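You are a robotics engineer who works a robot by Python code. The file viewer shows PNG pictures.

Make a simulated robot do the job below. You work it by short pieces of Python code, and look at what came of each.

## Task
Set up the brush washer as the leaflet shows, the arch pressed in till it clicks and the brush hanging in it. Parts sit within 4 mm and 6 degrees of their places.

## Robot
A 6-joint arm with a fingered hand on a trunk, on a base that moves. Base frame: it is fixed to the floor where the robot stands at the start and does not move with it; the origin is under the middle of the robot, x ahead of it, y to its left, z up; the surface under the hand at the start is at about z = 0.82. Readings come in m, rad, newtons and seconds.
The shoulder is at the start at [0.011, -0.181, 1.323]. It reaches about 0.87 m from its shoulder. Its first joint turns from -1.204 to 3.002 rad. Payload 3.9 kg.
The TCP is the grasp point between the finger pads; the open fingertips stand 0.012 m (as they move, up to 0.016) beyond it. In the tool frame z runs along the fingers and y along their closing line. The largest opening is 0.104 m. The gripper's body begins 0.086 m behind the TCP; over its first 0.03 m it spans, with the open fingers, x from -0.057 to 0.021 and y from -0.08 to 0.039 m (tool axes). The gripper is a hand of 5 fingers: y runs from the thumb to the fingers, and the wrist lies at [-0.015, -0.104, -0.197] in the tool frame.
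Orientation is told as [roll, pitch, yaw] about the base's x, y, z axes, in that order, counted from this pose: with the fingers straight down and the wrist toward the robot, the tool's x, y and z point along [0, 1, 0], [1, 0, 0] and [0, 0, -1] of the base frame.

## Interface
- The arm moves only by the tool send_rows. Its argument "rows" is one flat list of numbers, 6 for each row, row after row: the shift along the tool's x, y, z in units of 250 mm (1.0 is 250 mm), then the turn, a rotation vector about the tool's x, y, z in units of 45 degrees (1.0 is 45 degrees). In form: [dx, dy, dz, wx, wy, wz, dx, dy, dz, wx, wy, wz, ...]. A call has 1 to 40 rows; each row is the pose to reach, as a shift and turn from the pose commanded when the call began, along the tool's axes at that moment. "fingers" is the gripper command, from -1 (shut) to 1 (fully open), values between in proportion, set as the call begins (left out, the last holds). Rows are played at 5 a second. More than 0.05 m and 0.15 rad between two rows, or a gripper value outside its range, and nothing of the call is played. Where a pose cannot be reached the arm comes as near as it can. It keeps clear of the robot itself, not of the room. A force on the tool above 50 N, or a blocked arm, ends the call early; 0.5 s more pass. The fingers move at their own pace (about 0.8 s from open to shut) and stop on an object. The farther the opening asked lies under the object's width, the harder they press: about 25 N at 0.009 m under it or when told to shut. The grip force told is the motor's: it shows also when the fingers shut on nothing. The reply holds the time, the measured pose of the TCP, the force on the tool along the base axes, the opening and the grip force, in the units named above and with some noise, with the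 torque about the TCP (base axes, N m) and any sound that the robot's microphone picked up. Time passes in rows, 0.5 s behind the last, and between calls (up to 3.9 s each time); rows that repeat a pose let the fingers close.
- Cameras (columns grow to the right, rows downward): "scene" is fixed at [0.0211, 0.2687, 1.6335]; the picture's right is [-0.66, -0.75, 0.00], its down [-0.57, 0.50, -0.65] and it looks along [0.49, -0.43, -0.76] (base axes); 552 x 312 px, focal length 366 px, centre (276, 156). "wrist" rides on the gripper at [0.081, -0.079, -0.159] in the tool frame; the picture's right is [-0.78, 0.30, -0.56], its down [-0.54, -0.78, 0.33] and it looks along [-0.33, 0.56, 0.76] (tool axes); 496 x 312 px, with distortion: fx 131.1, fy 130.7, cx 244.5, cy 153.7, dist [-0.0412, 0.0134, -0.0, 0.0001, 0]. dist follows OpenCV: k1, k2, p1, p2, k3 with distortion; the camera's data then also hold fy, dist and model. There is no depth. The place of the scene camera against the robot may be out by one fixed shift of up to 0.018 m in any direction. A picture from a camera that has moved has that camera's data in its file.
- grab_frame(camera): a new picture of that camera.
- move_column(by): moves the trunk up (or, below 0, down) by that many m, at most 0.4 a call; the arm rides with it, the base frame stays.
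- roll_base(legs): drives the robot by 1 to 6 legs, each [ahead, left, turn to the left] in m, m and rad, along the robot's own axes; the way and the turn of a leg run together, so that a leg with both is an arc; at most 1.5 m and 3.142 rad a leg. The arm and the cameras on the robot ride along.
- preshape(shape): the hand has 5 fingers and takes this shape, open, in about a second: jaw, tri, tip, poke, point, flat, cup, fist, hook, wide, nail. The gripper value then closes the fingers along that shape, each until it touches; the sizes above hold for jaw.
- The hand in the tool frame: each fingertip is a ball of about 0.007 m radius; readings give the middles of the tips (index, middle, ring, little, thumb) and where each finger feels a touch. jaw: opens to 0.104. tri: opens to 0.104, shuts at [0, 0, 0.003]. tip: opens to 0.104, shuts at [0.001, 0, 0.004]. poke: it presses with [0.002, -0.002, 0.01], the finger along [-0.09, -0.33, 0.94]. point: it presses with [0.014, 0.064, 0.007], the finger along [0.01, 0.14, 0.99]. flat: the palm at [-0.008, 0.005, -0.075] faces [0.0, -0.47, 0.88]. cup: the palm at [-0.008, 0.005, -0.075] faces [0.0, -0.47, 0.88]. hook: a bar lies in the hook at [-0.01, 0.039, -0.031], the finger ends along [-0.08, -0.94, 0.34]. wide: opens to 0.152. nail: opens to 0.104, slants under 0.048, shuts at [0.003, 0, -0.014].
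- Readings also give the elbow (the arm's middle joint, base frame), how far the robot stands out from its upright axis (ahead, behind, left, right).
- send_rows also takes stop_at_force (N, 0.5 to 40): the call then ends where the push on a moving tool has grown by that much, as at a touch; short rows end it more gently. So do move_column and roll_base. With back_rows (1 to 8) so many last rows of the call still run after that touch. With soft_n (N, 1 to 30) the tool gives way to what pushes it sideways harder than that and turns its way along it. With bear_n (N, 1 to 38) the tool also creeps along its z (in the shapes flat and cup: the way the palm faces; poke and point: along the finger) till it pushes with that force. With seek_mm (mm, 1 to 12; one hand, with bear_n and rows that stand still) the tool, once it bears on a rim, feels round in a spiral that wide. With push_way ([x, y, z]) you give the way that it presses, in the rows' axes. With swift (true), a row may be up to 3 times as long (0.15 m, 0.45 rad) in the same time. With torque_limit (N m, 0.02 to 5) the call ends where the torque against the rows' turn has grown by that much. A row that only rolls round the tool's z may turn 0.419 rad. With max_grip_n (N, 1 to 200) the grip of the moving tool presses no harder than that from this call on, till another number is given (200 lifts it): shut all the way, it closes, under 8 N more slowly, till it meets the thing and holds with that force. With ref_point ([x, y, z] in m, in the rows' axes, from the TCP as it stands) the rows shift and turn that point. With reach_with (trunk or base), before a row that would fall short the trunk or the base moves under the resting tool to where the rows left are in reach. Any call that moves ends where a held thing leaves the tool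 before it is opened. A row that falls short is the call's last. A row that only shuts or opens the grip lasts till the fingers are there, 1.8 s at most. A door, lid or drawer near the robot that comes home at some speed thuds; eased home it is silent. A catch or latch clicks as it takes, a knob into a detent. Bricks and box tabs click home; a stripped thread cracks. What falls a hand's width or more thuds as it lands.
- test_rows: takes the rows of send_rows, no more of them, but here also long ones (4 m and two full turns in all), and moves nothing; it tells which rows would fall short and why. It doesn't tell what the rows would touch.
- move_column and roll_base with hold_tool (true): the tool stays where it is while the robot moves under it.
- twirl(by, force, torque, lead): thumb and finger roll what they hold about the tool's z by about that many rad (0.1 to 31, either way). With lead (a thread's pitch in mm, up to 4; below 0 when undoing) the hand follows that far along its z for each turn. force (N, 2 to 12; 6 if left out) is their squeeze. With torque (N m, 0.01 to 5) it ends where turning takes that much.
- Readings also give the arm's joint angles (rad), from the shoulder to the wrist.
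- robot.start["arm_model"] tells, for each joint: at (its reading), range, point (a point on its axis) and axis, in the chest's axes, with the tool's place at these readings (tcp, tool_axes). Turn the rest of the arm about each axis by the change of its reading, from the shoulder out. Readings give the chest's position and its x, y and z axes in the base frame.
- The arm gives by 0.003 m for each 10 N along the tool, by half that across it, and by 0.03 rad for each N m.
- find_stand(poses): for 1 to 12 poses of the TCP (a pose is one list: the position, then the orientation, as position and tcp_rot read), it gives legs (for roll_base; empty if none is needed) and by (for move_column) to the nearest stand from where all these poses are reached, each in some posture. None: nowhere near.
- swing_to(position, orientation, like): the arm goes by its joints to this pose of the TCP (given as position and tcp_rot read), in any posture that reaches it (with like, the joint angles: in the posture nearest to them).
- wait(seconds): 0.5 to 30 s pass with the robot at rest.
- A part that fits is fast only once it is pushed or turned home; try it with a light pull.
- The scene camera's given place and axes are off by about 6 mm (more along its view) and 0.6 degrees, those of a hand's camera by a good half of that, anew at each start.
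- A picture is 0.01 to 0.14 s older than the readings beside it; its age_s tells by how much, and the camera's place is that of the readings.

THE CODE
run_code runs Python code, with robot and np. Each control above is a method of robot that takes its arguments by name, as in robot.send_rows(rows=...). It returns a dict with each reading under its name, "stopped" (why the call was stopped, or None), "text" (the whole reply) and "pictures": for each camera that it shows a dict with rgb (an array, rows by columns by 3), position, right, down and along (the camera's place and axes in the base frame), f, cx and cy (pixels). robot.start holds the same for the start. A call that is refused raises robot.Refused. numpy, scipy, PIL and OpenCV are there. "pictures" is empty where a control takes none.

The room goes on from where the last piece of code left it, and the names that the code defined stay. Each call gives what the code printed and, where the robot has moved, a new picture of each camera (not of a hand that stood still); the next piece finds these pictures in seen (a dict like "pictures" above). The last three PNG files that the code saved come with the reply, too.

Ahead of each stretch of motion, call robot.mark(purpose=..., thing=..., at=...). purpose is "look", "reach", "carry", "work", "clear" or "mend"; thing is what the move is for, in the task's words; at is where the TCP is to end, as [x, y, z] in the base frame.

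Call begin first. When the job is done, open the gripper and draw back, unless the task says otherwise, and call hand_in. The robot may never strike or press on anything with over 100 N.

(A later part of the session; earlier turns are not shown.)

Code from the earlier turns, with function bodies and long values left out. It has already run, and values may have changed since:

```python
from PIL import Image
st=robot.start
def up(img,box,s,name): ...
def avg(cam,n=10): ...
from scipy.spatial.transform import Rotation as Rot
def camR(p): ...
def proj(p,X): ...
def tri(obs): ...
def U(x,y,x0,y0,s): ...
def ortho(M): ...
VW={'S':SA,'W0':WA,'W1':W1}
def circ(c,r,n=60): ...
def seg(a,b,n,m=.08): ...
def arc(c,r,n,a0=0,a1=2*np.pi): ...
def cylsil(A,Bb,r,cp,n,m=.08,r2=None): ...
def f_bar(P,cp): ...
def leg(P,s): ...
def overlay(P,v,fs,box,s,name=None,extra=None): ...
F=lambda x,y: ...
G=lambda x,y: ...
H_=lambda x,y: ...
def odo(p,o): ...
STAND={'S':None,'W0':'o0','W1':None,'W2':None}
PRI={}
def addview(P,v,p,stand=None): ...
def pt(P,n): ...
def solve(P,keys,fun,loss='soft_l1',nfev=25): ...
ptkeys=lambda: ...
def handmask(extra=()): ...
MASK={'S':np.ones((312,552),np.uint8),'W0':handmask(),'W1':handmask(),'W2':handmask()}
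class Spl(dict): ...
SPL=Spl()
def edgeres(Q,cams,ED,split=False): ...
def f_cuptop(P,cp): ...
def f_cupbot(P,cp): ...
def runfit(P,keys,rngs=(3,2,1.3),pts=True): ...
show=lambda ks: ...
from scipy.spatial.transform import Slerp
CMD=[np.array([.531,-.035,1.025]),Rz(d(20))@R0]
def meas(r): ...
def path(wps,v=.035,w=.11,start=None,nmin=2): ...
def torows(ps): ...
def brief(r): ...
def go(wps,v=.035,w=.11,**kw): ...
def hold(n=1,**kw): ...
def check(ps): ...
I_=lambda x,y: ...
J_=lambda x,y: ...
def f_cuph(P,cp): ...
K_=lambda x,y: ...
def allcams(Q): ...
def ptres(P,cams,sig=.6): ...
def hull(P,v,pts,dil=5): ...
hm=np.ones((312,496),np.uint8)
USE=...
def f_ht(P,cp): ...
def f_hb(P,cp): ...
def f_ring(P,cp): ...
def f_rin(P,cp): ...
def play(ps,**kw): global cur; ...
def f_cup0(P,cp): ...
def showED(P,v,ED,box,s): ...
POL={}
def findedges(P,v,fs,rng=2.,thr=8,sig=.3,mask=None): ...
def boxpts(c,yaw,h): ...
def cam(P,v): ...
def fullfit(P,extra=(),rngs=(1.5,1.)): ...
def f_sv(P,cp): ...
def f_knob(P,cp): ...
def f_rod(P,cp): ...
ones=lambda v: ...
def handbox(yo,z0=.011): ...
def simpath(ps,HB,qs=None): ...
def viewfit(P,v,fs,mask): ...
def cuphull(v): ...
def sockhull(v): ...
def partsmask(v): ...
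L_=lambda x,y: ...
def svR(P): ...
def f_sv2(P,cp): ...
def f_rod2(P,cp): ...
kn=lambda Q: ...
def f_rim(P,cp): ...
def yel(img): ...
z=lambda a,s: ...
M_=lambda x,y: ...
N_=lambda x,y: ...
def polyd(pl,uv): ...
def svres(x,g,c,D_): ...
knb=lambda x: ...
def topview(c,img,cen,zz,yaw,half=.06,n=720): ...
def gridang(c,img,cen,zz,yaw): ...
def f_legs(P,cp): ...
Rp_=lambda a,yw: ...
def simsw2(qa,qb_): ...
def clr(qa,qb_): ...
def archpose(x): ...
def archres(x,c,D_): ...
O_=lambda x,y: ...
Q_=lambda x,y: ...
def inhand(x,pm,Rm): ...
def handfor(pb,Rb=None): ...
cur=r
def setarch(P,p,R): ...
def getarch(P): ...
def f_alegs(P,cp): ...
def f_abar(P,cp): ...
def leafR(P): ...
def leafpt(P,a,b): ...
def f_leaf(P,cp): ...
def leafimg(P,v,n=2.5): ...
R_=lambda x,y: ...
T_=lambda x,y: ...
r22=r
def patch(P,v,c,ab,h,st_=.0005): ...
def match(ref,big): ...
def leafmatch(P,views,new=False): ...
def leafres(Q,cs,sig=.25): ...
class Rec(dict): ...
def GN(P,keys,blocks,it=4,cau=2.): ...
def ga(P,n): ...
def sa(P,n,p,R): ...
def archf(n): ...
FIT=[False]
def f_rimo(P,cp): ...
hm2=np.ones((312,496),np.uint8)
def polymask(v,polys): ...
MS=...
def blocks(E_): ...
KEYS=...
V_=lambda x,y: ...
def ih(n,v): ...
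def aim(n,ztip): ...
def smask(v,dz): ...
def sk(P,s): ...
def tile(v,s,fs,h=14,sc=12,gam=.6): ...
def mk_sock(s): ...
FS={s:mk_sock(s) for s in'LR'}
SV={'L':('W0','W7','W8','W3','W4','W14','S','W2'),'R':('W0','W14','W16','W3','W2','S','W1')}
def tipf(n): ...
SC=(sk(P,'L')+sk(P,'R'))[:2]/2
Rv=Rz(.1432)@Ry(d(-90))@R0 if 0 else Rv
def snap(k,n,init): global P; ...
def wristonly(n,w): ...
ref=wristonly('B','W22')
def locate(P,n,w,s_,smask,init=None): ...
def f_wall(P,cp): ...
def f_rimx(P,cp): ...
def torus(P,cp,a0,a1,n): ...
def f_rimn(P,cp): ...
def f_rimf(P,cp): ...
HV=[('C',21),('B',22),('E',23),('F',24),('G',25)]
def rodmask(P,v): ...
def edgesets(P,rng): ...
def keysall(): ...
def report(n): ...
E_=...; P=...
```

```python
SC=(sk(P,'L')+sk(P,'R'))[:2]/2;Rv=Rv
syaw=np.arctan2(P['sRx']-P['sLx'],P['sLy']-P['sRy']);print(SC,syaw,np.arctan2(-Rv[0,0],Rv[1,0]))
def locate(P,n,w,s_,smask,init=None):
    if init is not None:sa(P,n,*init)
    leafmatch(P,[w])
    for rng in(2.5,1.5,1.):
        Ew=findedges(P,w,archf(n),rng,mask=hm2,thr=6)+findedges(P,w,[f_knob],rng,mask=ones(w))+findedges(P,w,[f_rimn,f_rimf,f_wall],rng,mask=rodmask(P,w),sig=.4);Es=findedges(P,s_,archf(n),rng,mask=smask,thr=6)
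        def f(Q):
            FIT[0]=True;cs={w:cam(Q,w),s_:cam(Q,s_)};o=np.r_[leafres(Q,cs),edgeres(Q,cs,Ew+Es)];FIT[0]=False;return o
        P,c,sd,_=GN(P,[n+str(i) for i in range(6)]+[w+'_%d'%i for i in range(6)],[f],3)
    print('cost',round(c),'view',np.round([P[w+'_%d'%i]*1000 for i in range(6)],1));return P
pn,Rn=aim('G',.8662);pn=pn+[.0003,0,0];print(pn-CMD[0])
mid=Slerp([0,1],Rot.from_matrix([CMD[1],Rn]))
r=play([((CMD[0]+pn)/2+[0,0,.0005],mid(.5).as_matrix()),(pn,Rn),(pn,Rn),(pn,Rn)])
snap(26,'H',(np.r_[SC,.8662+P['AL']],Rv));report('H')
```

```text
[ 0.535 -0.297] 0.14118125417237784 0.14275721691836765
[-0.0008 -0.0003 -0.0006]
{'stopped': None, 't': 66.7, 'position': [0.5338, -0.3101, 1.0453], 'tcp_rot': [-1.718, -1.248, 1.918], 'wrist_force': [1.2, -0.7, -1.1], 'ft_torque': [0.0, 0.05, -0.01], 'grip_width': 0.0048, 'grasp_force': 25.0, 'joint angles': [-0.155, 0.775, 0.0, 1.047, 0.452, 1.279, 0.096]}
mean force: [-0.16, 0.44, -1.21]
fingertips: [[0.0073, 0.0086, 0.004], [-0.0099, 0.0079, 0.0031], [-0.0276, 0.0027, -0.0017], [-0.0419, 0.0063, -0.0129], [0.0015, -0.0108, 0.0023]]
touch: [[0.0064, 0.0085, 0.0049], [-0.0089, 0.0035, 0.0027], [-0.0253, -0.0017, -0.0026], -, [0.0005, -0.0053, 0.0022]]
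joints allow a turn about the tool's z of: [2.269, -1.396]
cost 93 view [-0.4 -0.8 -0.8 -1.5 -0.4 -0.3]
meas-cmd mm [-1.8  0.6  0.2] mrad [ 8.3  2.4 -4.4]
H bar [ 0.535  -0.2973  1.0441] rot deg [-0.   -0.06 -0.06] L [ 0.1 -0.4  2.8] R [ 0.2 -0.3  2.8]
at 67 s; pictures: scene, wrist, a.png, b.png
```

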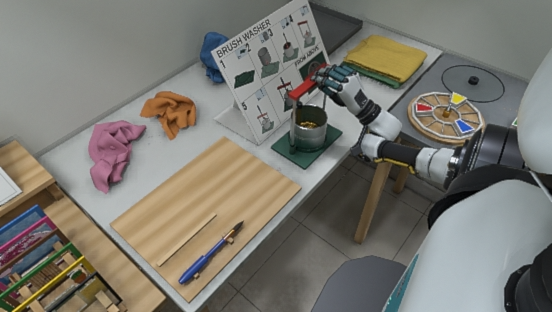

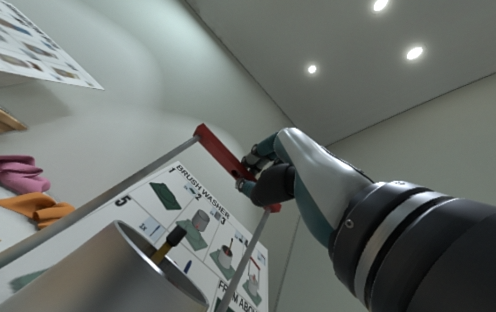

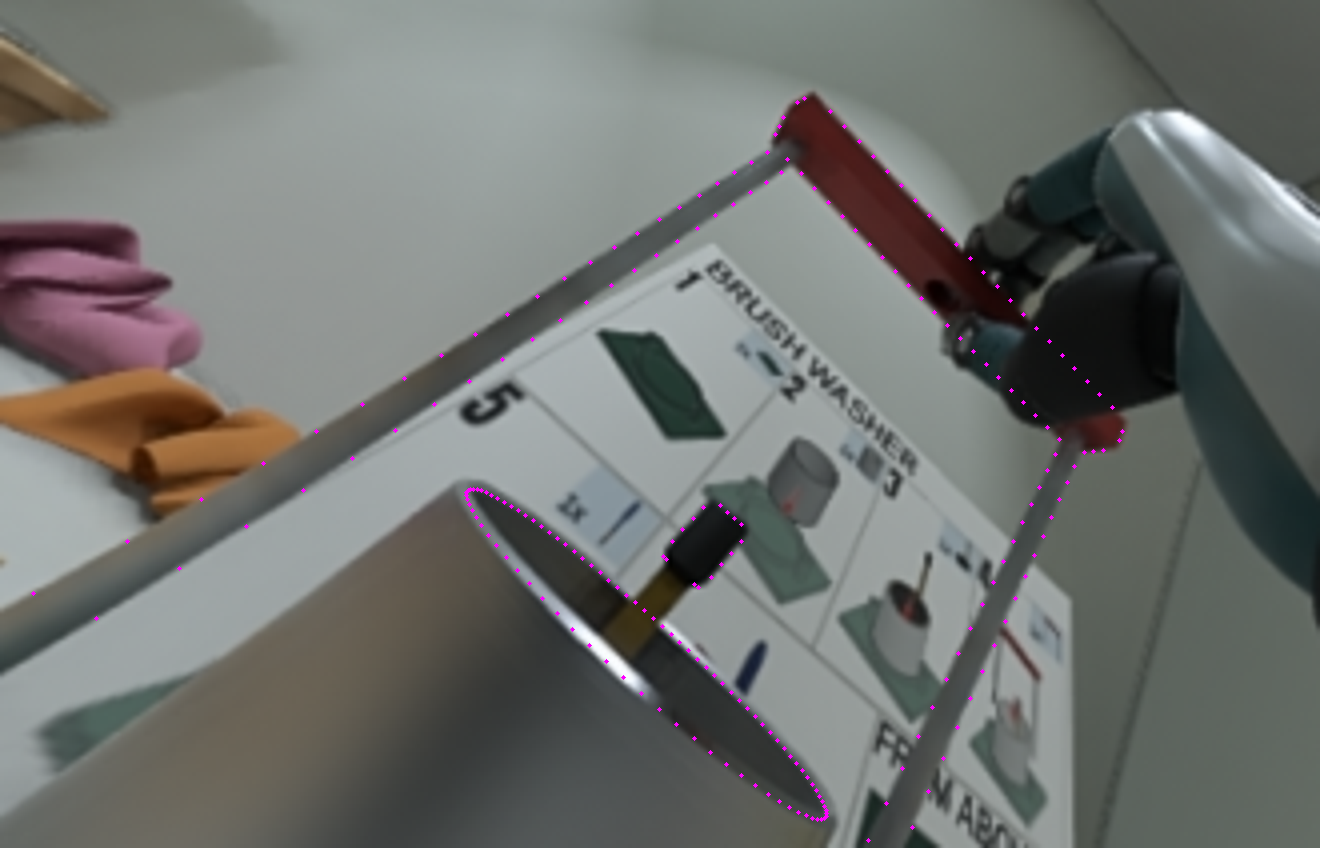

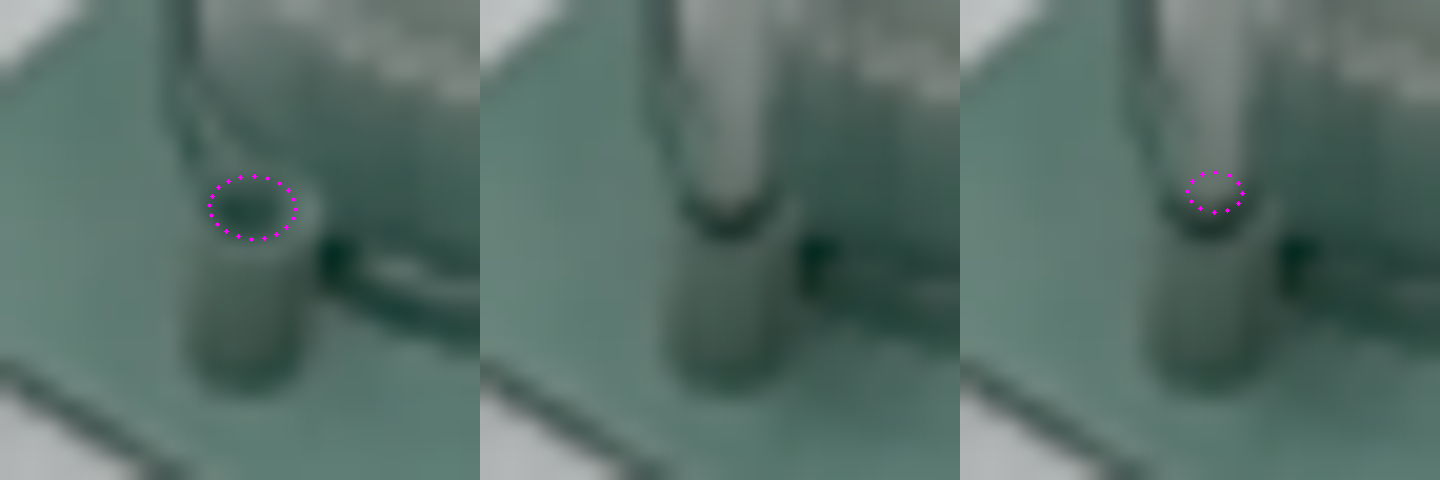

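```python
def camtool(p,pm,Rm):return Rm.T@(p['position']-pm),Rm.T@ortho(camR(p))
for nm,v,rr in(('start','W0',st),('22','W22',r22),('26','W26',cur)):
    a=camtool(VW[v],*meas(rr));print(nm,a[0],a[1][:,2])
mt=camtool(VW['W0'],*meas(st))
def tcpfrom(p):
    R=ortho(camR(p))@mt[1].T;return p['position']-R@mt[0],R
prev=None
for k in(23,24,25,26):
    for lab,c in(('raw',VW['W%d'%k]),('fit',cam(P,'W%d'%k))):
        p,R=tcpfrom(c);print(k,lab,p,np.round(Rot.from_matrix(R@CMD[1].T).as_rotvec()*1000,1))
print('CMD',CMD[0])
for n,w in(('G','W25'),('H','W26')):
    p,R=wristonly(n,w);print(n,'shift',np.round(ref[1].T@(p-ref[0])*1000,1),'rot',np.round(np.degrees(Rot.from_matrix(ref[1].T@R).as_rotvec()),2),'tipL',np.round(ref[1].T@(p+R@[.072,-.178,0]-ref[0]-ref[1]@[.072,-.178,0])*1000,1))
print(cur['chest position'],cur['chest axes'],r22['chest position'],r22['chest axes'])
```

```text
start [ 0.0806 -0.0797 -0.1581] [-0.3319  0.5583  0.7604]
22 [ 0.0795 -0.0799 -0.1588] [-0.3343  0.5553  0.7615]
26 [ 0.0794 -0.0793 -0.1569] [-0.3315  0.5574  0.7612]
23 raw [ 0.535  -0.3106  1.0476] [ 51.1  16.7 -13.5]
23 fit [ 0.5372 -0.3104  1.0468] [ 52.9  20.1 -17. ]
24 raw [ 0.5325 -0.3097  1.045 ] [ 50.5  12.7 -13. ]
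24 fit [ 0.5352 -0.3098  1.0445] [ 52.7  17.3 -15.6]
25 raw [ 0.5345 -0.3117  1.0458] [26.3 25.6 -6.8]
25 fit [ 0.5386 -0.3093  1.0454] [28.  30.3 -7.8]
26 raw [ 0.5353 -0.3108  1.046 ] [ 6.7  3.7 -5.5]
26 fit [ 0.5375 -0.3099  1.0444] [ 8.6  8.4 -8.6]
CMD [ 0.5356 -0.3107  1.0451]
G shift [-0.5  1.7  0.5] rot [ 0.48 -0.67  2.56] tipL [ 7.4  5.1 -0.1]
H shift [-0.5  1.7  0.4] rot [ 0.31 -0.7   2.46] tipL [7.1 4.9 0.4]
[-0.053, 0.0953, 1.3217] [[0.9556, 0.2945, -0.0031], [-0.2945, 0.9556, 0.0042], [0.0042, -0.0031, 1.0]] [-0.0531, 0.0952, 1.3217] [[0.9556, 0.2945, -0.003], [-0.2945, 0.9556, 0.0043], [0.0042, -0.0032, 1.0]]
at 67 s; pictures: none, as the robot has not moved
```

```python
pn=CMD[0].copy();Rn=CMD[1]
robot.mark(purpose='work',thing='arch',at=(pn-[0,0,.033]).tolist())
ps=[(pn+[0,0,-z_],Rn) for z_ in[.001,.0025,.004,.006,.008,.011,.014,.018,.022,.026,.030,.034,.038]]
r=play(ps,stop_at_force=4)
dz=r['position'][2]-1.0455
snap(27,'I',(np.r_[SC,1.0441+dz],Rv));report('I')
```

```text
{'stopped': "stopped in row 13: the force on the tool changed by as much as was asked; the commanded pose now lies on the row's line, as far along as the tool got", 't': 69.9, 'position': [0.5358, -0.3099, 1.0127], 'tcp_rot': [-1.718, -1.244, 1.921], 'wrist_force': [-2.3, 1.5, -0.6], 'ft_torque': [-0.05, -0.01, -0.03], 'grip_width': 0.005, 'grasp_force': 24.9, 'joint angles': [-0.016, 0.689, 0.0, 0.81, 0.311, 1.396, 0.171]}
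fingertips: [[0.0073, 0.0086, 0.004], [-0.0099, 0.0079, 0.0031], [-0.0276, 0.0027, -0.0017], [-0.0419, 0.0063, -0.0129], [0.0024, -0.011, 0.0016]]
touch: [[0.0069, 0.0095, 0.0047], [-0.0098, 0.0032, 0.0035], [-0.0251, -0.0017, -0.002], -, [0.0, -0.0061, 0.0025]]
joints allow a turn about the tool's z of: [2.618, -1.745]
heard: snap
stopped in row 13: the force on the tool changed by as much as was asked; the commanded pose now lies on the row's line, as far along as the tool got
cost 90 view [-0.3 -0.6  1.  -0.7  1.4  0.8]
meas-cmd mm [0.2 0.8 0. ] mrad [ 4.6  1.1 -1.4]
I bar [ 0.5354 -0.2969  1.0126] rot deg [-0.11  0.08  0.08] L [ -0.1  -0.3 -28.8] R [  0.3  -0.2 -28.5]
at 70 s; pictures: scene, wrist, a.png, b.png
```

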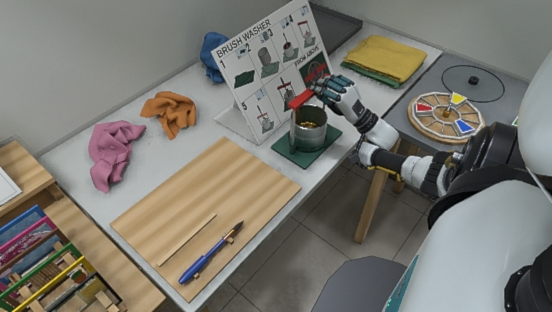

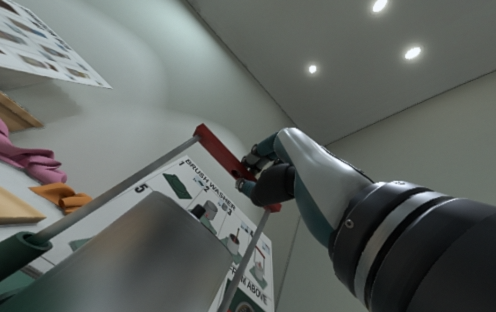

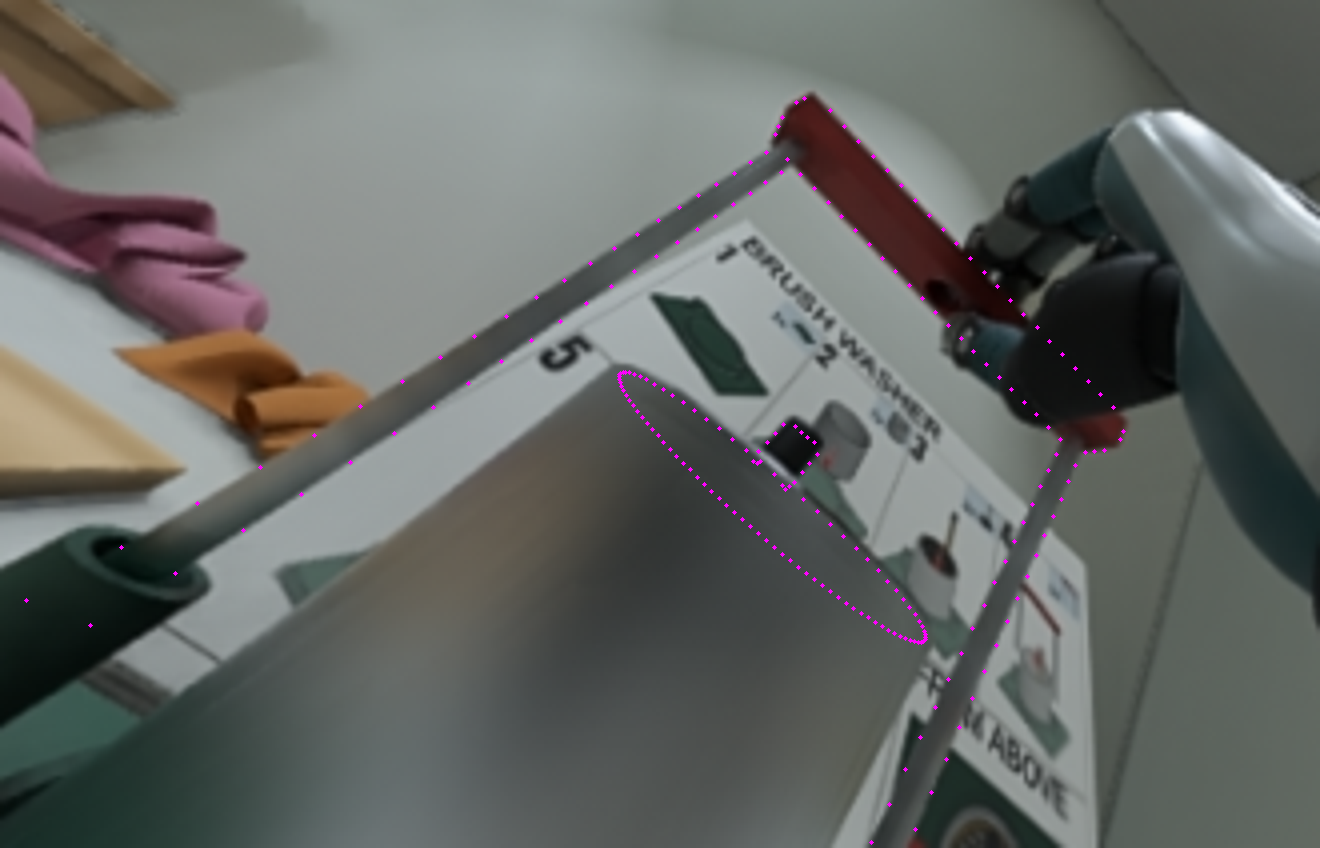

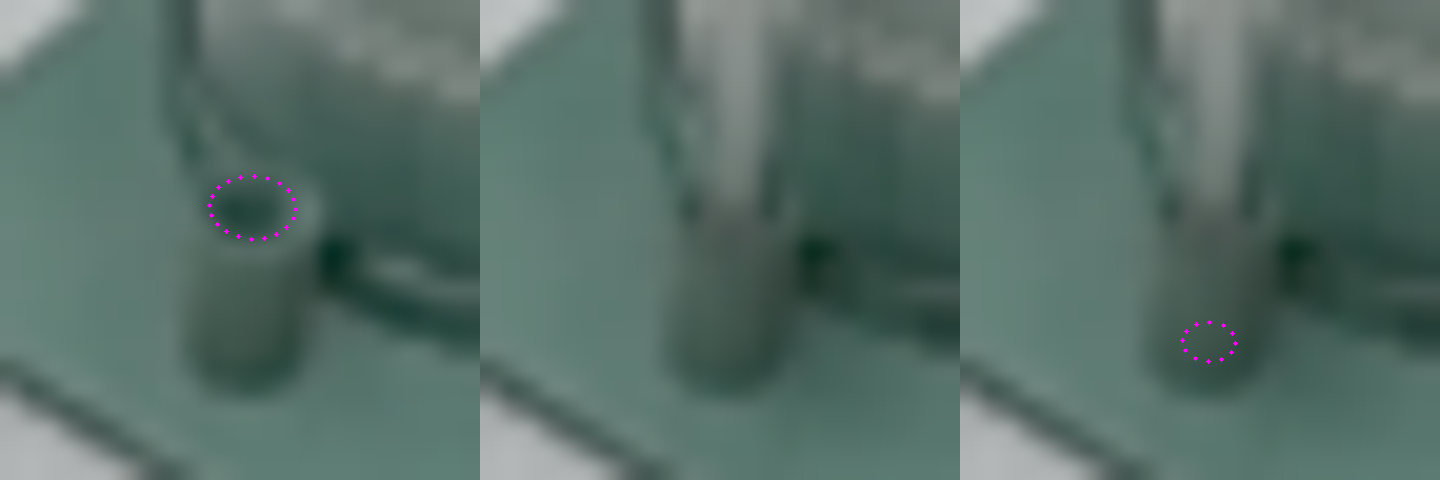

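```python
pn=CMD[0].copy();Rn=CMD[1]
r=play([(pn+[0,0,-z_],Rn) for z_ in[.0015,.003,.0045,.006,.007,.008]],stop_at_force=12)
snap(28,'J',ga(P,'I'));report('J')
pn=CMD[0].copy()
r=play([(pn+[0,0,z_],Rn) for z_ in[.001,.002,.003,.004,.005]],stop_at_force=5)
snap(29,'K',ga(P,'J'));report('K')
```

```text
{'stopped': "stopped in row 6: the force on the tool changed by as much as was asked; the commanded pose now lies on the row's line, as far along as the tool got", 't': 71.6, 'position': [0.5355, -0.31, 1.0122], 'tcp_rot': [-1.745, -1.236, 1.946], 'wrist_force': [0.1, 1.0, 1.4], 'ft_torque': [0.01, 0.02, -0.04], 'grip_width': 0.0051, 'grasp_force': 24.4, 'joint angles': [0.012, 0.682, 0.0, 0.763, 0.288, 1.428, 0.18]}
fingertips: [[0.0075, 0.0101, 0.0044], [-0.0099, 0.0079, 0.0031], [-0.0254, 0.0027, -0.0016], [-0.0419, 0.0063, -0.0129], [0.0025, -0.0093, 0.0024]]
touch: [[0.008, 0.0091, 0.0042], [-0.0091, 0.0043, 0.0032], [-0.0256, -0.0013, -0.0023], -, [0.0003, -0.0059, 0.0024]]
joints allow a turn about the tool's z of: [2.618, -1.745]
stopped in row 6: the force on the tool changed by as much as was asked; the commanded pose now lies on the row's line, as far along as the tool got
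cost 68 view [ 0.  -1.4  0.8 -1.9 -0.1  0.7]
meas-cmd mm [-0.1  0.7  0. ] mrad [  0.2 -10.   -1.9]
J bar [ 0.5353 -0.2968  1.0126] rot deg [-0.12  0.05  0.06] L [ -0.1  -0.3 -28.7] R [  0.3  -0.2 -28.5]
{'stopped': "stopped in row 5: the force on the tool changed by as much as was asked; the commanded pose now lies on the row's line, as far along as the tool got", 't': 73.2, 'position': [0.5364, -0.308, 1.0133], 'tcp_rot': [-1.711, -1.239, 1.915], 'wrist_force': [-1.4, 1.7, -0.8], 'ft_torque': [0.04, 0.01, -0.02], 'grip_width': 0.005, 'grasp_force': 25.5, 'joint angles': [-0.012, 0.691, 0.0, 0.801, 0.304, 1.4, 0.175]}
fingertips: [[0.0075, 0.0101, 0.0044], [-0.0102, 0.0081, 0.0031], [-0.0254, 0.0027, -0.0016], [-0.0419, 0.0063, -0.0129], [0.0029, -0.0105, 0.0016]]
touch: [[0.0067, 0.0088, 0.0051], [-0.0089, 0.0028, 0.0026], [-0.0246, -0.002, -0.002], -, [-0.0002, -0.0056, 0.0026]]
joints allow a turn about the tool's z of: [2.618, -1.745]
stopped in row 5: the force on the tool changed by as much as was asked; the commanded pose now lies on the row's line, as far along as the tool got
cost 70 view [-0.   0.4  0.2  1.8  3.1  0. ]
meas-cmd mm [0.8 2.7 0. ] mrad [-0.9  1.5 -0.8]
K bar [ 0.5354 -0.2966  1.0116] rot deg [-0.18 -0.05 -0.19] L [  0.6  -0.2 -29.9] R [  0.4  -0.2 -29.5]
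at 73 s; pictures: scene, wrist, a.png, b.png
```

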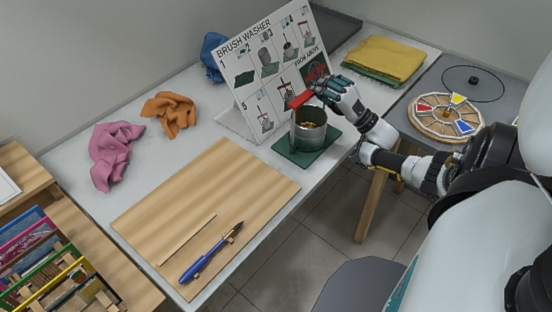

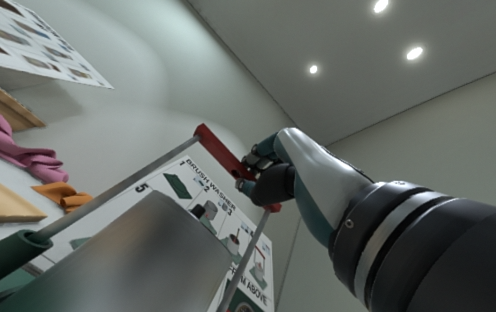

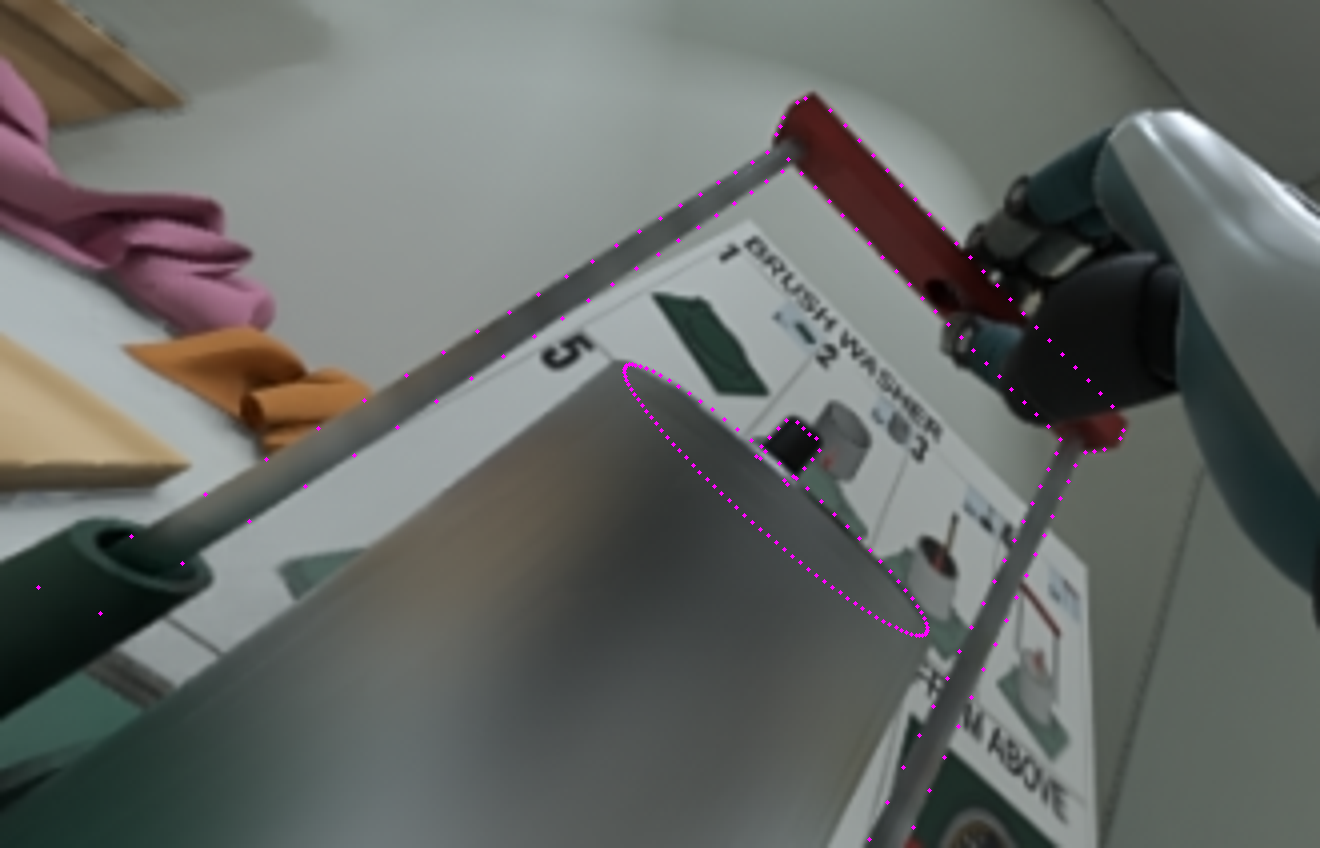

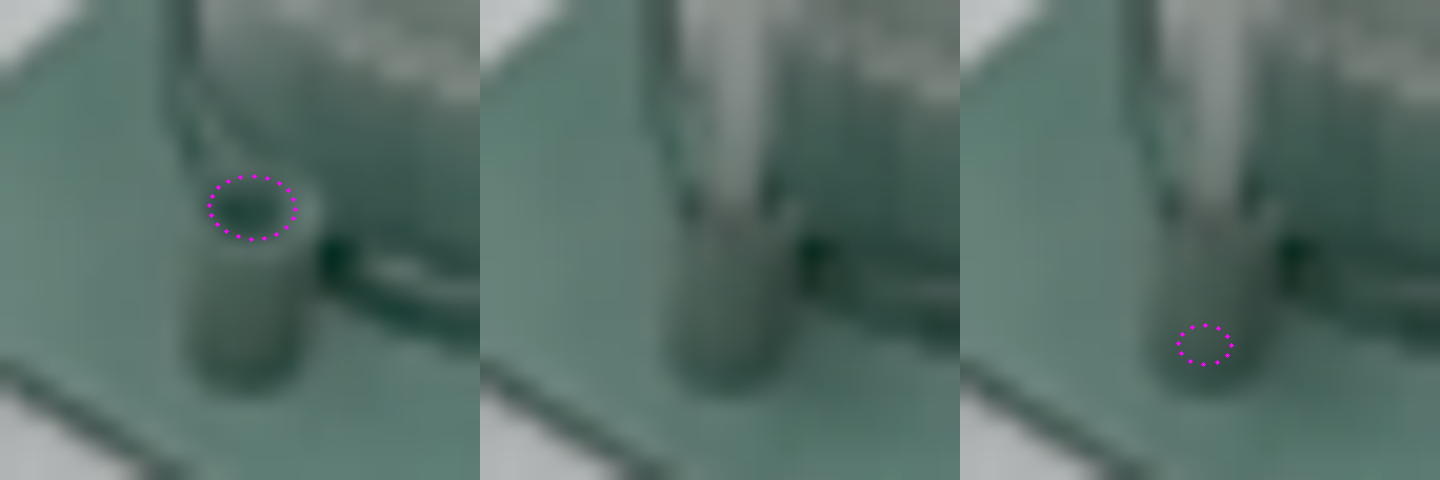

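```python
import inspect
ps_,r_=avg('scene',12); pw_,r_=avg('wrist',8)
VW['S30']=ps_
Image.fromarray(z(ps_['rgb'],2)).save('s.png') if isinstance(z(ps_['rgb'],2),np.ndarray) else z(ps_['rgb'],2).save('s.png')
up(pw_['rgb'],(0,0,496,312),2,'w.png')
up(VW['S']['rgb'],(0,0,552,312),2,'s0.png')
print(STAND)
```

```text
{'S': None, 'W0': 'o0', 'W1': None, 'W2': None, 'W3': None, 'W4': None, 'W5': None, 'W6': None, 'W7': None, 'W8': None, 'W10': None, 'W11': None, 'W12': None, 'W13': None, 'W14': None, 'W15': None, 'W16': None, 'W17': None, 'W18': None, 'W19': None, 'W20': None, 'W21': None, 'W22': None, 'W23': None, 'W24': None, 'W25': None, 'W26': None, 'W27': None, 'W28': None, 'W29': None}
at 73 s; pictures: s.png, w.png, s0.png
```

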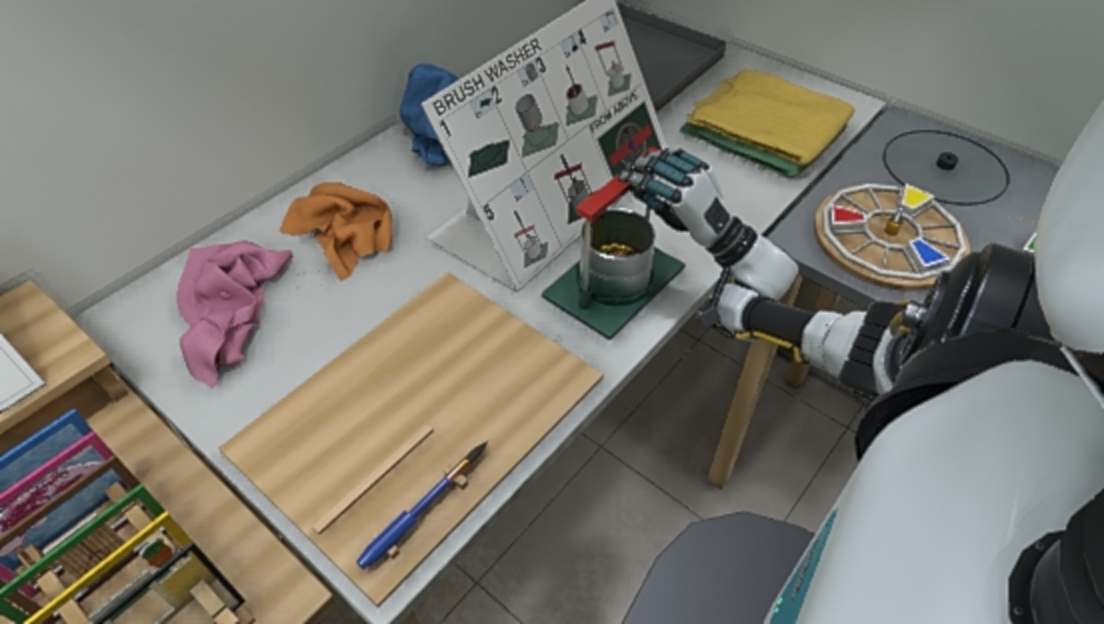

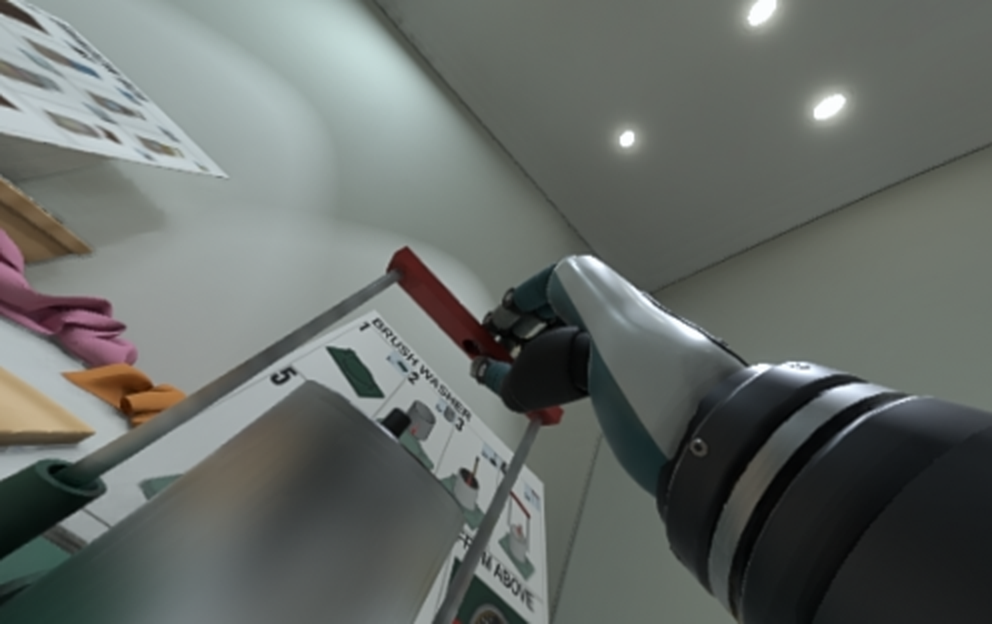

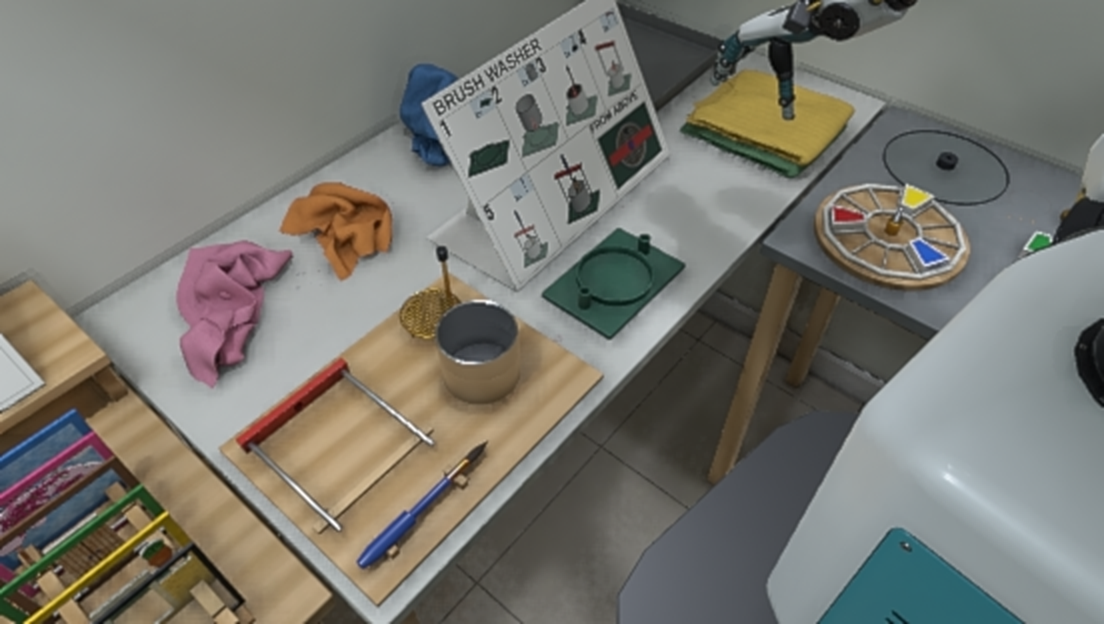

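```python
A_=np.array([.434,.022,.846]);B_=np.array([.404,.222,.845])
res=[]
for v in VW:
    if v[0]!='W':continue
    c=cam(P,v)
    pts=np.array([A_,(A_+B_)/2,B_])
    cc=(pts-c['position'])@camR(c)
    uv=proj(c,pts)
    ok=(cc[:,2]>.02)&(np.hypot(cc[:,0],cc[:,1])<2.6*cc[:,2])&(uv[:,0]>0)&(uv[:,0]<496)&(uv[:,1]>0)&(uv[:,1]<312)
    if ok.any(): print(v,ok,np.round(uv).tolist(),np.round(np.linalg.norm(pts-c['position'],axis=1),2),np.round(c['position'],3))
```

```text
W1 [ True False False] [[8.0, 165.0], [-151.0, 112.0], [-723.0, -53.0]] [0.43 0.49 0.56] [ 0.506 -0.177  1.222]
W2 [ True  True  True] [[151.0, 203.0], [104.0, 170.0], [46.0, 131.0]] [0.33 0.35 0.39] [0.429 0.014 1.179]
W3 [ True  True False] [[156.0, 198.0], [80.0, 143.0], [-70.0, 54.0]] [0.2  0.23 0.29] [0.423 0.016 1.051]
W4 [ True  True  True] [[190.0, 175.0], [146.0, 139.0], [94.0, 96.0]] [0.28 0.29 0.34] [0.354 0.02  1.111]
W5 [ True  True  True] [[199.0, 169.0], [146.0, 123.0], [78.0, 67.0]] [0.22 0.24 0.29] [0.355 0.021 1.054]
W6 [ True  True  True] [[198.0, 169.0], [145.0, 124.0], [77.0, 68.0]] [0.22 0.24 0.29] [0.356 0.021 1.055]
W10 [ True False False] [[41.0, 212.0], [-275.0, 207.0], [-5241.0, 80.0]] [0.33 0.37 0.44] [ 0.479 -0.087  1.15 ]
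W14 [ True  True  True] [[163.0, 85.0], [163.0, 61.0], [164.0, 40.0]] [0.51 0.58 0.67] [ 0.464 -0.332  1.21 ]
W15 [ True  True  True] [[169.0, 88.0], [170.0, 66.0], [170.0, 48.0]] [0.5  0.58 0.66] [ 0.47  -0.34   1.185]
W16 [ True  True  True] [[174.0, 66.0], [174.0, 44.0], [175.0, 25.0]] [0.45 0.53 0.62] [ 0.474 -0.341  1.107]
at 73 s; pictures: none, as the robot has not moved
```

```python
up(VW['W5']['rgb'],(50,40,230,200),6,'a.png')
up(VW['W2']['rgb'],(20,100,180,230),6,'b.png')
up(VW['S30']['rgb'],(165,205,260,300),10,'c.png')
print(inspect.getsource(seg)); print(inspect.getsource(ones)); print(POL.keys(), list(MASK.keys())); print(type(SPL))
```

```text
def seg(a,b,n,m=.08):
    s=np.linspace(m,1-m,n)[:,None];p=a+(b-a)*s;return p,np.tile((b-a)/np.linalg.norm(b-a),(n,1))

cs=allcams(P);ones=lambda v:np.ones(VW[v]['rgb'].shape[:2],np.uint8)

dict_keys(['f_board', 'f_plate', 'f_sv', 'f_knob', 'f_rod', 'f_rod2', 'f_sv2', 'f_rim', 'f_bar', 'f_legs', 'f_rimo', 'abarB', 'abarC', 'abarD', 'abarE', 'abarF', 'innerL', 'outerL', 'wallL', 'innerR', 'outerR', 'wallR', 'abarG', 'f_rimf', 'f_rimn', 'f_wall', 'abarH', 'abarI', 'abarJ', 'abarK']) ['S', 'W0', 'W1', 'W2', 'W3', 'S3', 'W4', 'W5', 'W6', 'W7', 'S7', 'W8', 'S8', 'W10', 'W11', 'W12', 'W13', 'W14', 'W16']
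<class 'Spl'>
at 73 s; pictures: a.png, b.png, c.png
```

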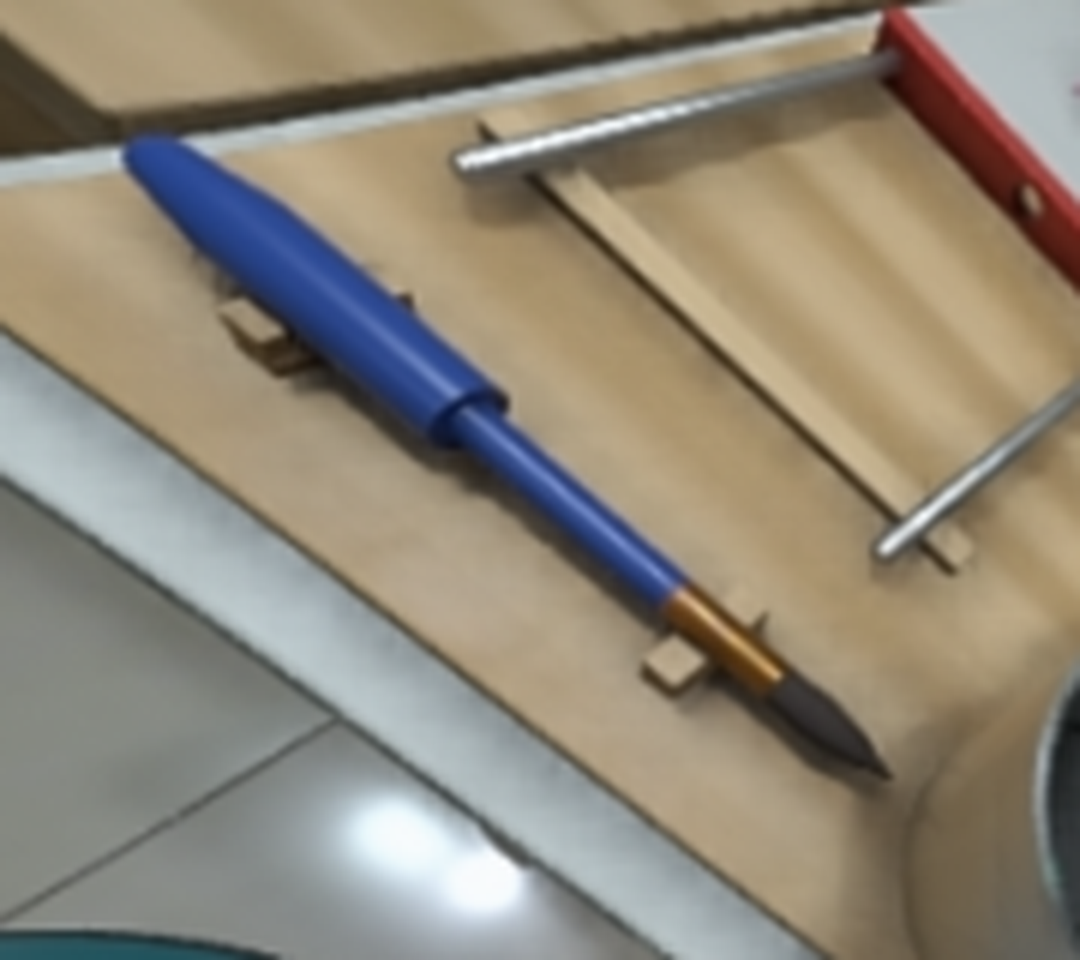

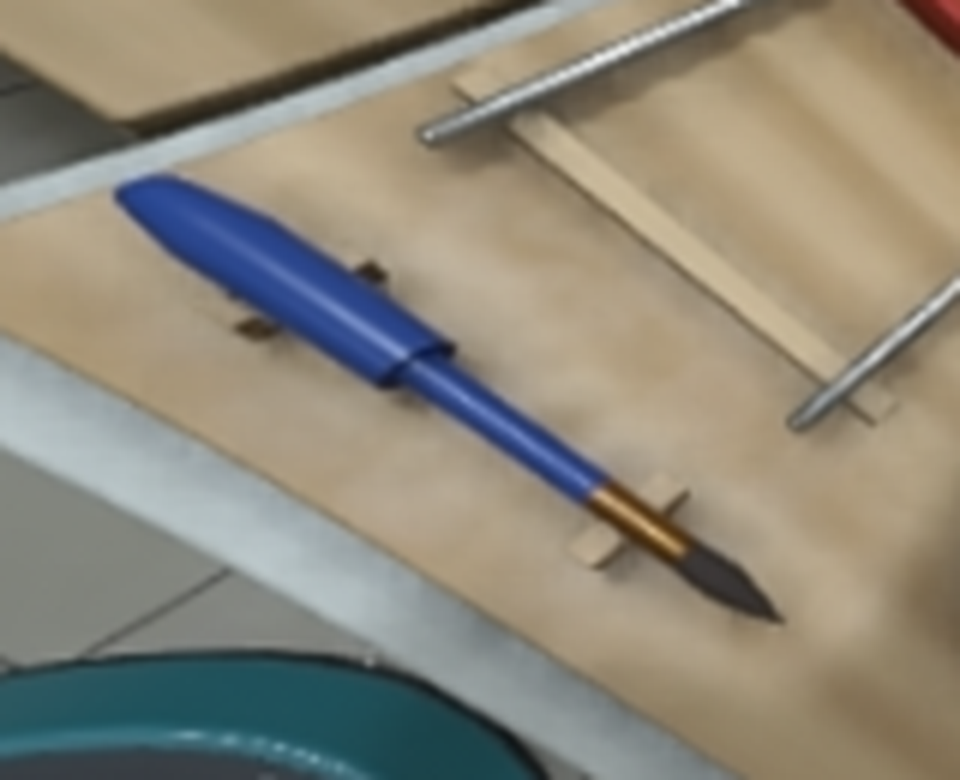

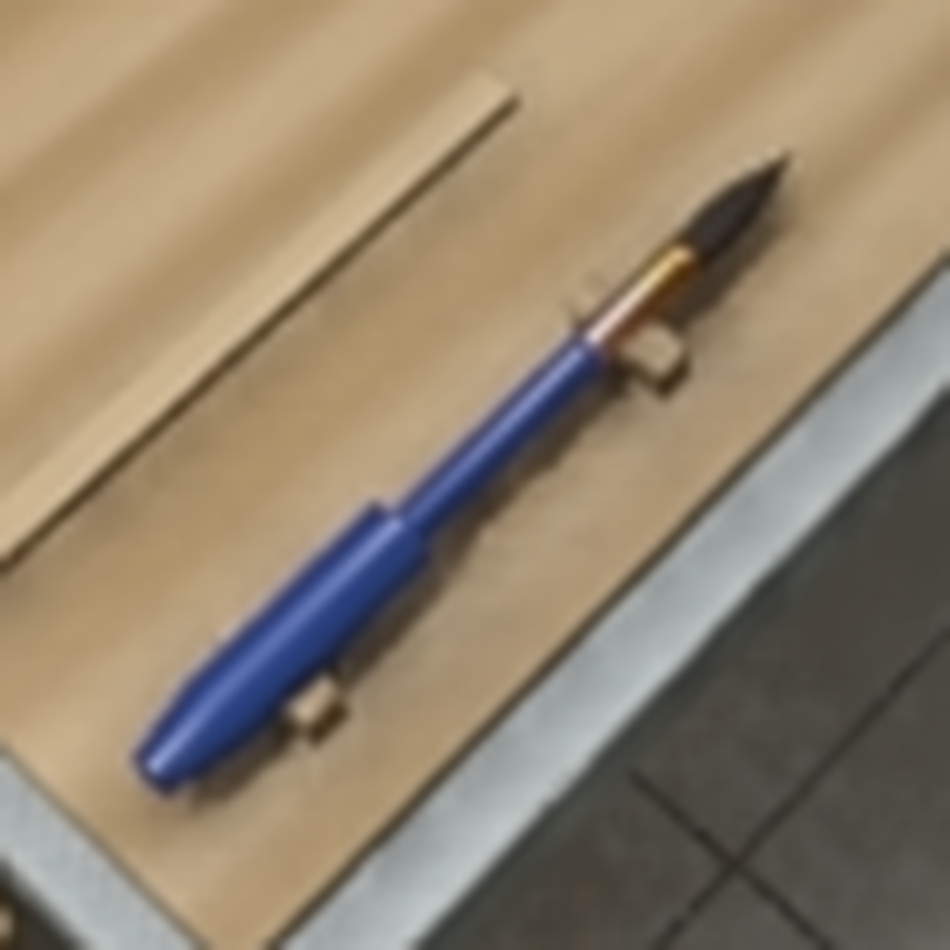

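```python
cW5=cam(P,'W5');cW2=cam(P,'W2');cS=cam(P,'S30')
def T3(a,b,c):
    obs=[]
    if a:obs.append((cW5,U(*a,50,40,6)))
    if b:obs.append((cW2,U(*b,20,100,6)))
    if c:obs.append((cS,U(*c,165,205,10)))
    return tri(obs)
print('tip',T3((893,778),(786,625),(795,148)))
print('bristle root',T3((778,690),(685,555),(690,257)))
print('ferrule top',T3((675,600),(597,494),(597,347)))
print('shoulder',T3((470,418),(417,367),(403,522)))
print('end',T3((150,152),(140,188),(155,772)))
print('rest1 near top',T3((255,325),None,(313,703)))
print('rest2 near top',T3((675,660),(597,543),(655,350)))
```

```text
tip (array([0.4333, 0.0216, 0.8451]), [[0.1, 0.1], [-0.1, 0.0], [-0.1, 0.0]])
bristle root (array([0.4271, 0.0588, 0.8432]), [[0.0, -0.5], [0.2, 0.5], [-0.1, 0.1]])
ferrule top (array([0.4219, 0.0903, 0.845 ]), [[0.3, -0.1], [-0.1, 0.3], [-0.2, 0.1]])
shoulder (array([0.4138, 0.1493, 0.8469]), [[0.3, -0.3], [-0.0, -0.0], [0.2, 0.2]])
end (array([0.4021, 0.2227, 0.8467]), [[0.2, 0.2], [-0.3, -0.0], [-0.1, -0.0]])
rest1 near top (array([0.3951, 0.1875, 0.8397]), [[0.2, -0.2], [0.1, 0.1]])
rest2 near top (array([0.4138, 0.0788, 0.8404]), [[0.3, -0.3], [-0.1, -0.0], [0.2, 0.1]])
at 73 s; pictures: none, as the robot has not moved
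```

```python
# brush model: pose n0..n2 = shoulder centre, n3,n4 = tilts of the axis (unit vector toward handle end)
def baxis(P,n):
    a=np.array([P[n+'ax'],P[n+'ay'],P[n+'az']]);return np.array([P[n+'x'],P[n+'y'],P[n+'z']]),a/np.linalg.norm(a)
def circ3(c,a,r,n,cp=None,side=0):
    u=np.cross(a,[.3,.2,.9] if abs(a[2])<.7 else [1,0,0]);u/=np.linalg.norm(u);w=np.cross(a,u)
    if cp is not None:
        v=cp-c;v=v-a*(v@a);u=v/np.linalg.norm(v);w=np.cross(a,u);t=np.linspace(-1.1,1.1,n)+(np.pi if side else 0)
    else:t=np.linspace(0,2*np.pi,n,endpoint=False)
    return c+r*(np.cos(t)[:,None]*u+np.sin(t)[:,None]*w),-np.sin(t)[:,None]*u+np.cos(t)[:,None]*w
def brushf(n):
    def hd(P,cp):
        s,a=baxis(P,n);return cylsil(s,s+a*P['Bh1'],P['Brh'],cp,16,.06)
    def tp(P,cp):
        s,a=baxis(P,n);return cylsil(s+a*P['Bh1'],s+a*P['Bh2'],P['Brh'],cp,6,.15,P['Bre'])
    def sh(P,cp):
        s,a=baxis(P,n);return cylsil(s-a*.006,s-a*P['Bs1'],P['Brs'],cp,16,.05)
    def fe(P,cp):
        s,a=baxis(P,n);return cylsil(s-a*P['Bs1'],s-a*P['Bs2'],P['Brf'],cp,8,.1)
    def br(P,cp):
        s,a=baxis(P,n);return cylsil(s-a*P['Bs2'],s-a*(P['Bs2']+.016),P['Brb'],cp,5,.1)+cylsil(s-a*(P['Bs3']-.016),s-a*P['Bs3'],P['Brt'],cp,5,.15,0.0003)
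    def rg(P,cp):
        s,a=baxis(P,n);return [circ3(s-a*P['Bs1'],a,P['Brf'],4,cp),circ3(s-a*P['Bs2'],a,P['Brf'],4,cp)]
    def so(P,cp):
        s,a=baxis(P,n);return [circ3(s,a,P['Brh'],7,cp)]
    o=[hd,tp,sh,fe,br,rg,so]
    for f in o:f.__name__=f.__name__+'_'+n
    return o
a0=np.array([.4021,.2227,.8467])-np.array([.4333,.0216,.8451]);a0/=np.linalg.norm(a0)
P.update(dict(Tx=.4138,Ty=.1493,Tz=.846,Tax=a0[0],Tay=a0[1],Taz=a0[2],Bh1=.054,Bh2=.075,Brh=.0095,Bre=.0055,Brs=.005,Bs1=.06,Bs2=.091,Brf=.005,Brb=.005,Brt=.004,Bs3=.129))
fT=brushf('T')
views=['W2','W3','W4','W5','W6','S','S30']
for it in range(3):
    ED=[]
    for v in views:
        ED+=findedges(P,v,[fT[i] for i in (0,1,2,4,5,6)],rng=1.5 if it==0 else 1.,thr=10,mask=ones(v))
    keys=['Tx','Ty','Tz','Tax','Taz','Bh1','Brh','Bre','Brs','Bs1','Bs2','Brb','Brt']
    cs_={v:cam(P,v) for v in views}
    P,c_,sd=solve(P,keys,lambda Q:edgeres(Q,cs_,ED))
    print(c_,len(edgeres(P,cs_,ED)),{k:(round(P[k],4),round(sd[k],4)) for k in keys})
overlay(P,'W5',fT,(50,40,230,200),6,'a.png');overlay(P,'S30',fT,(165,205,260,300),10,'c.png');
```

```text
465.46569528371765 724 {'Tx': (np.float64(0.4138), np.float64(0.0)), 'Ty': (np.float64(0.1499), np.float64(0.0001)), 'Tz': (np.float64(0.8449), np.float64(0.0001)), 'Tax': (np.float64(-0.1492), np.float64(0.0007)), 'Taz': (np.float64(0.0018), np.float64(0.0025)), 'Bh1': (np.float64(0.0547), np.float64(0.0009)), 'Brh': (np.float64(0.0096), np.float64(0.0)), 'Bre': (np.float64(0.0056), np.float64(0.0002)), 'Brs': (np.float64(0.0053), np.float64(0.0)), 'Bs1': (np.float64(0.0602), np.float64(0.0002)), 'Bs2': (np.float64(0.0916), np.float64(0.0002)), 'Brb': (np.float64(0.0055), np.float64(0.0001)), 'Brt': (np.float64(0.0053), np.float64(0.0002))}
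267.902969875626 699 {'Tx': (np.float64(0.4138), np.float64(0.0)), 'Ty': (np.float64(0.1501), np.float64(0.0001)), 'Tz': (np.float64(0.8445), np.float64(0.0001)), 'Tax': (np.float64(-0.1479), np.float64(0.0007)), 'Taz': (np.float64(-0.0), np.float64(0.0023)), 'Bh1': (np.float64(0.0557), np.float64(0.0008)), 'Brh': (np.float64(0.0097), np.float64(0.0)), 'Bre': (np.float64(0.0057), np.float64(0.0002)), 'Brs': (np.float64(0.0054), np.float64(0.0)), 'Bs1': (np.float64(0.0603), np.float64(0.0002)), 'Bs2': (np.float64(0.0917), np.float64(0.0002)), 'Brb': (np.float64(0.0058), np.float64(0.0001)), 'Brt': (np.float64(0.0056), np.float64(0.0002))}
261.32943636396465 697 {'Tx': (np.float64(0.4138), np.float64(0.0)), 'Ty': (np.float64(0.1501), np.float64(0.0001)), 'Tz': (np.float64(0.8444), np.float64(0.0001)), 'Tax': (np.float64(-0.1477), np.float64(0.0007)), 'Taz': (np.float64(-0.0004), np.float64(0.0023)), 'Bh1': (np.float64(0.0556), np.float64(0.0008)), 'Brh': (np.float64(0.0097), np.float64(0.0)), 'Bre': (np.float64(0.0057), np.float64(0.0002)), 'Brs': (np.float64(0.0054), np.float64(0.0)), 'Bs1': (np.float64(0.0604), np.float64(0.0002)), 'Bs2': (np.float64(0.0918), np.float64(0.0002)), 'Brb': (np.float64(0.0058), np.float64(0.0001)), 'Brt': (np.float64(0.0056), np.float64(0.0002))}
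at 73 s; pictures: a.png, c.png
```

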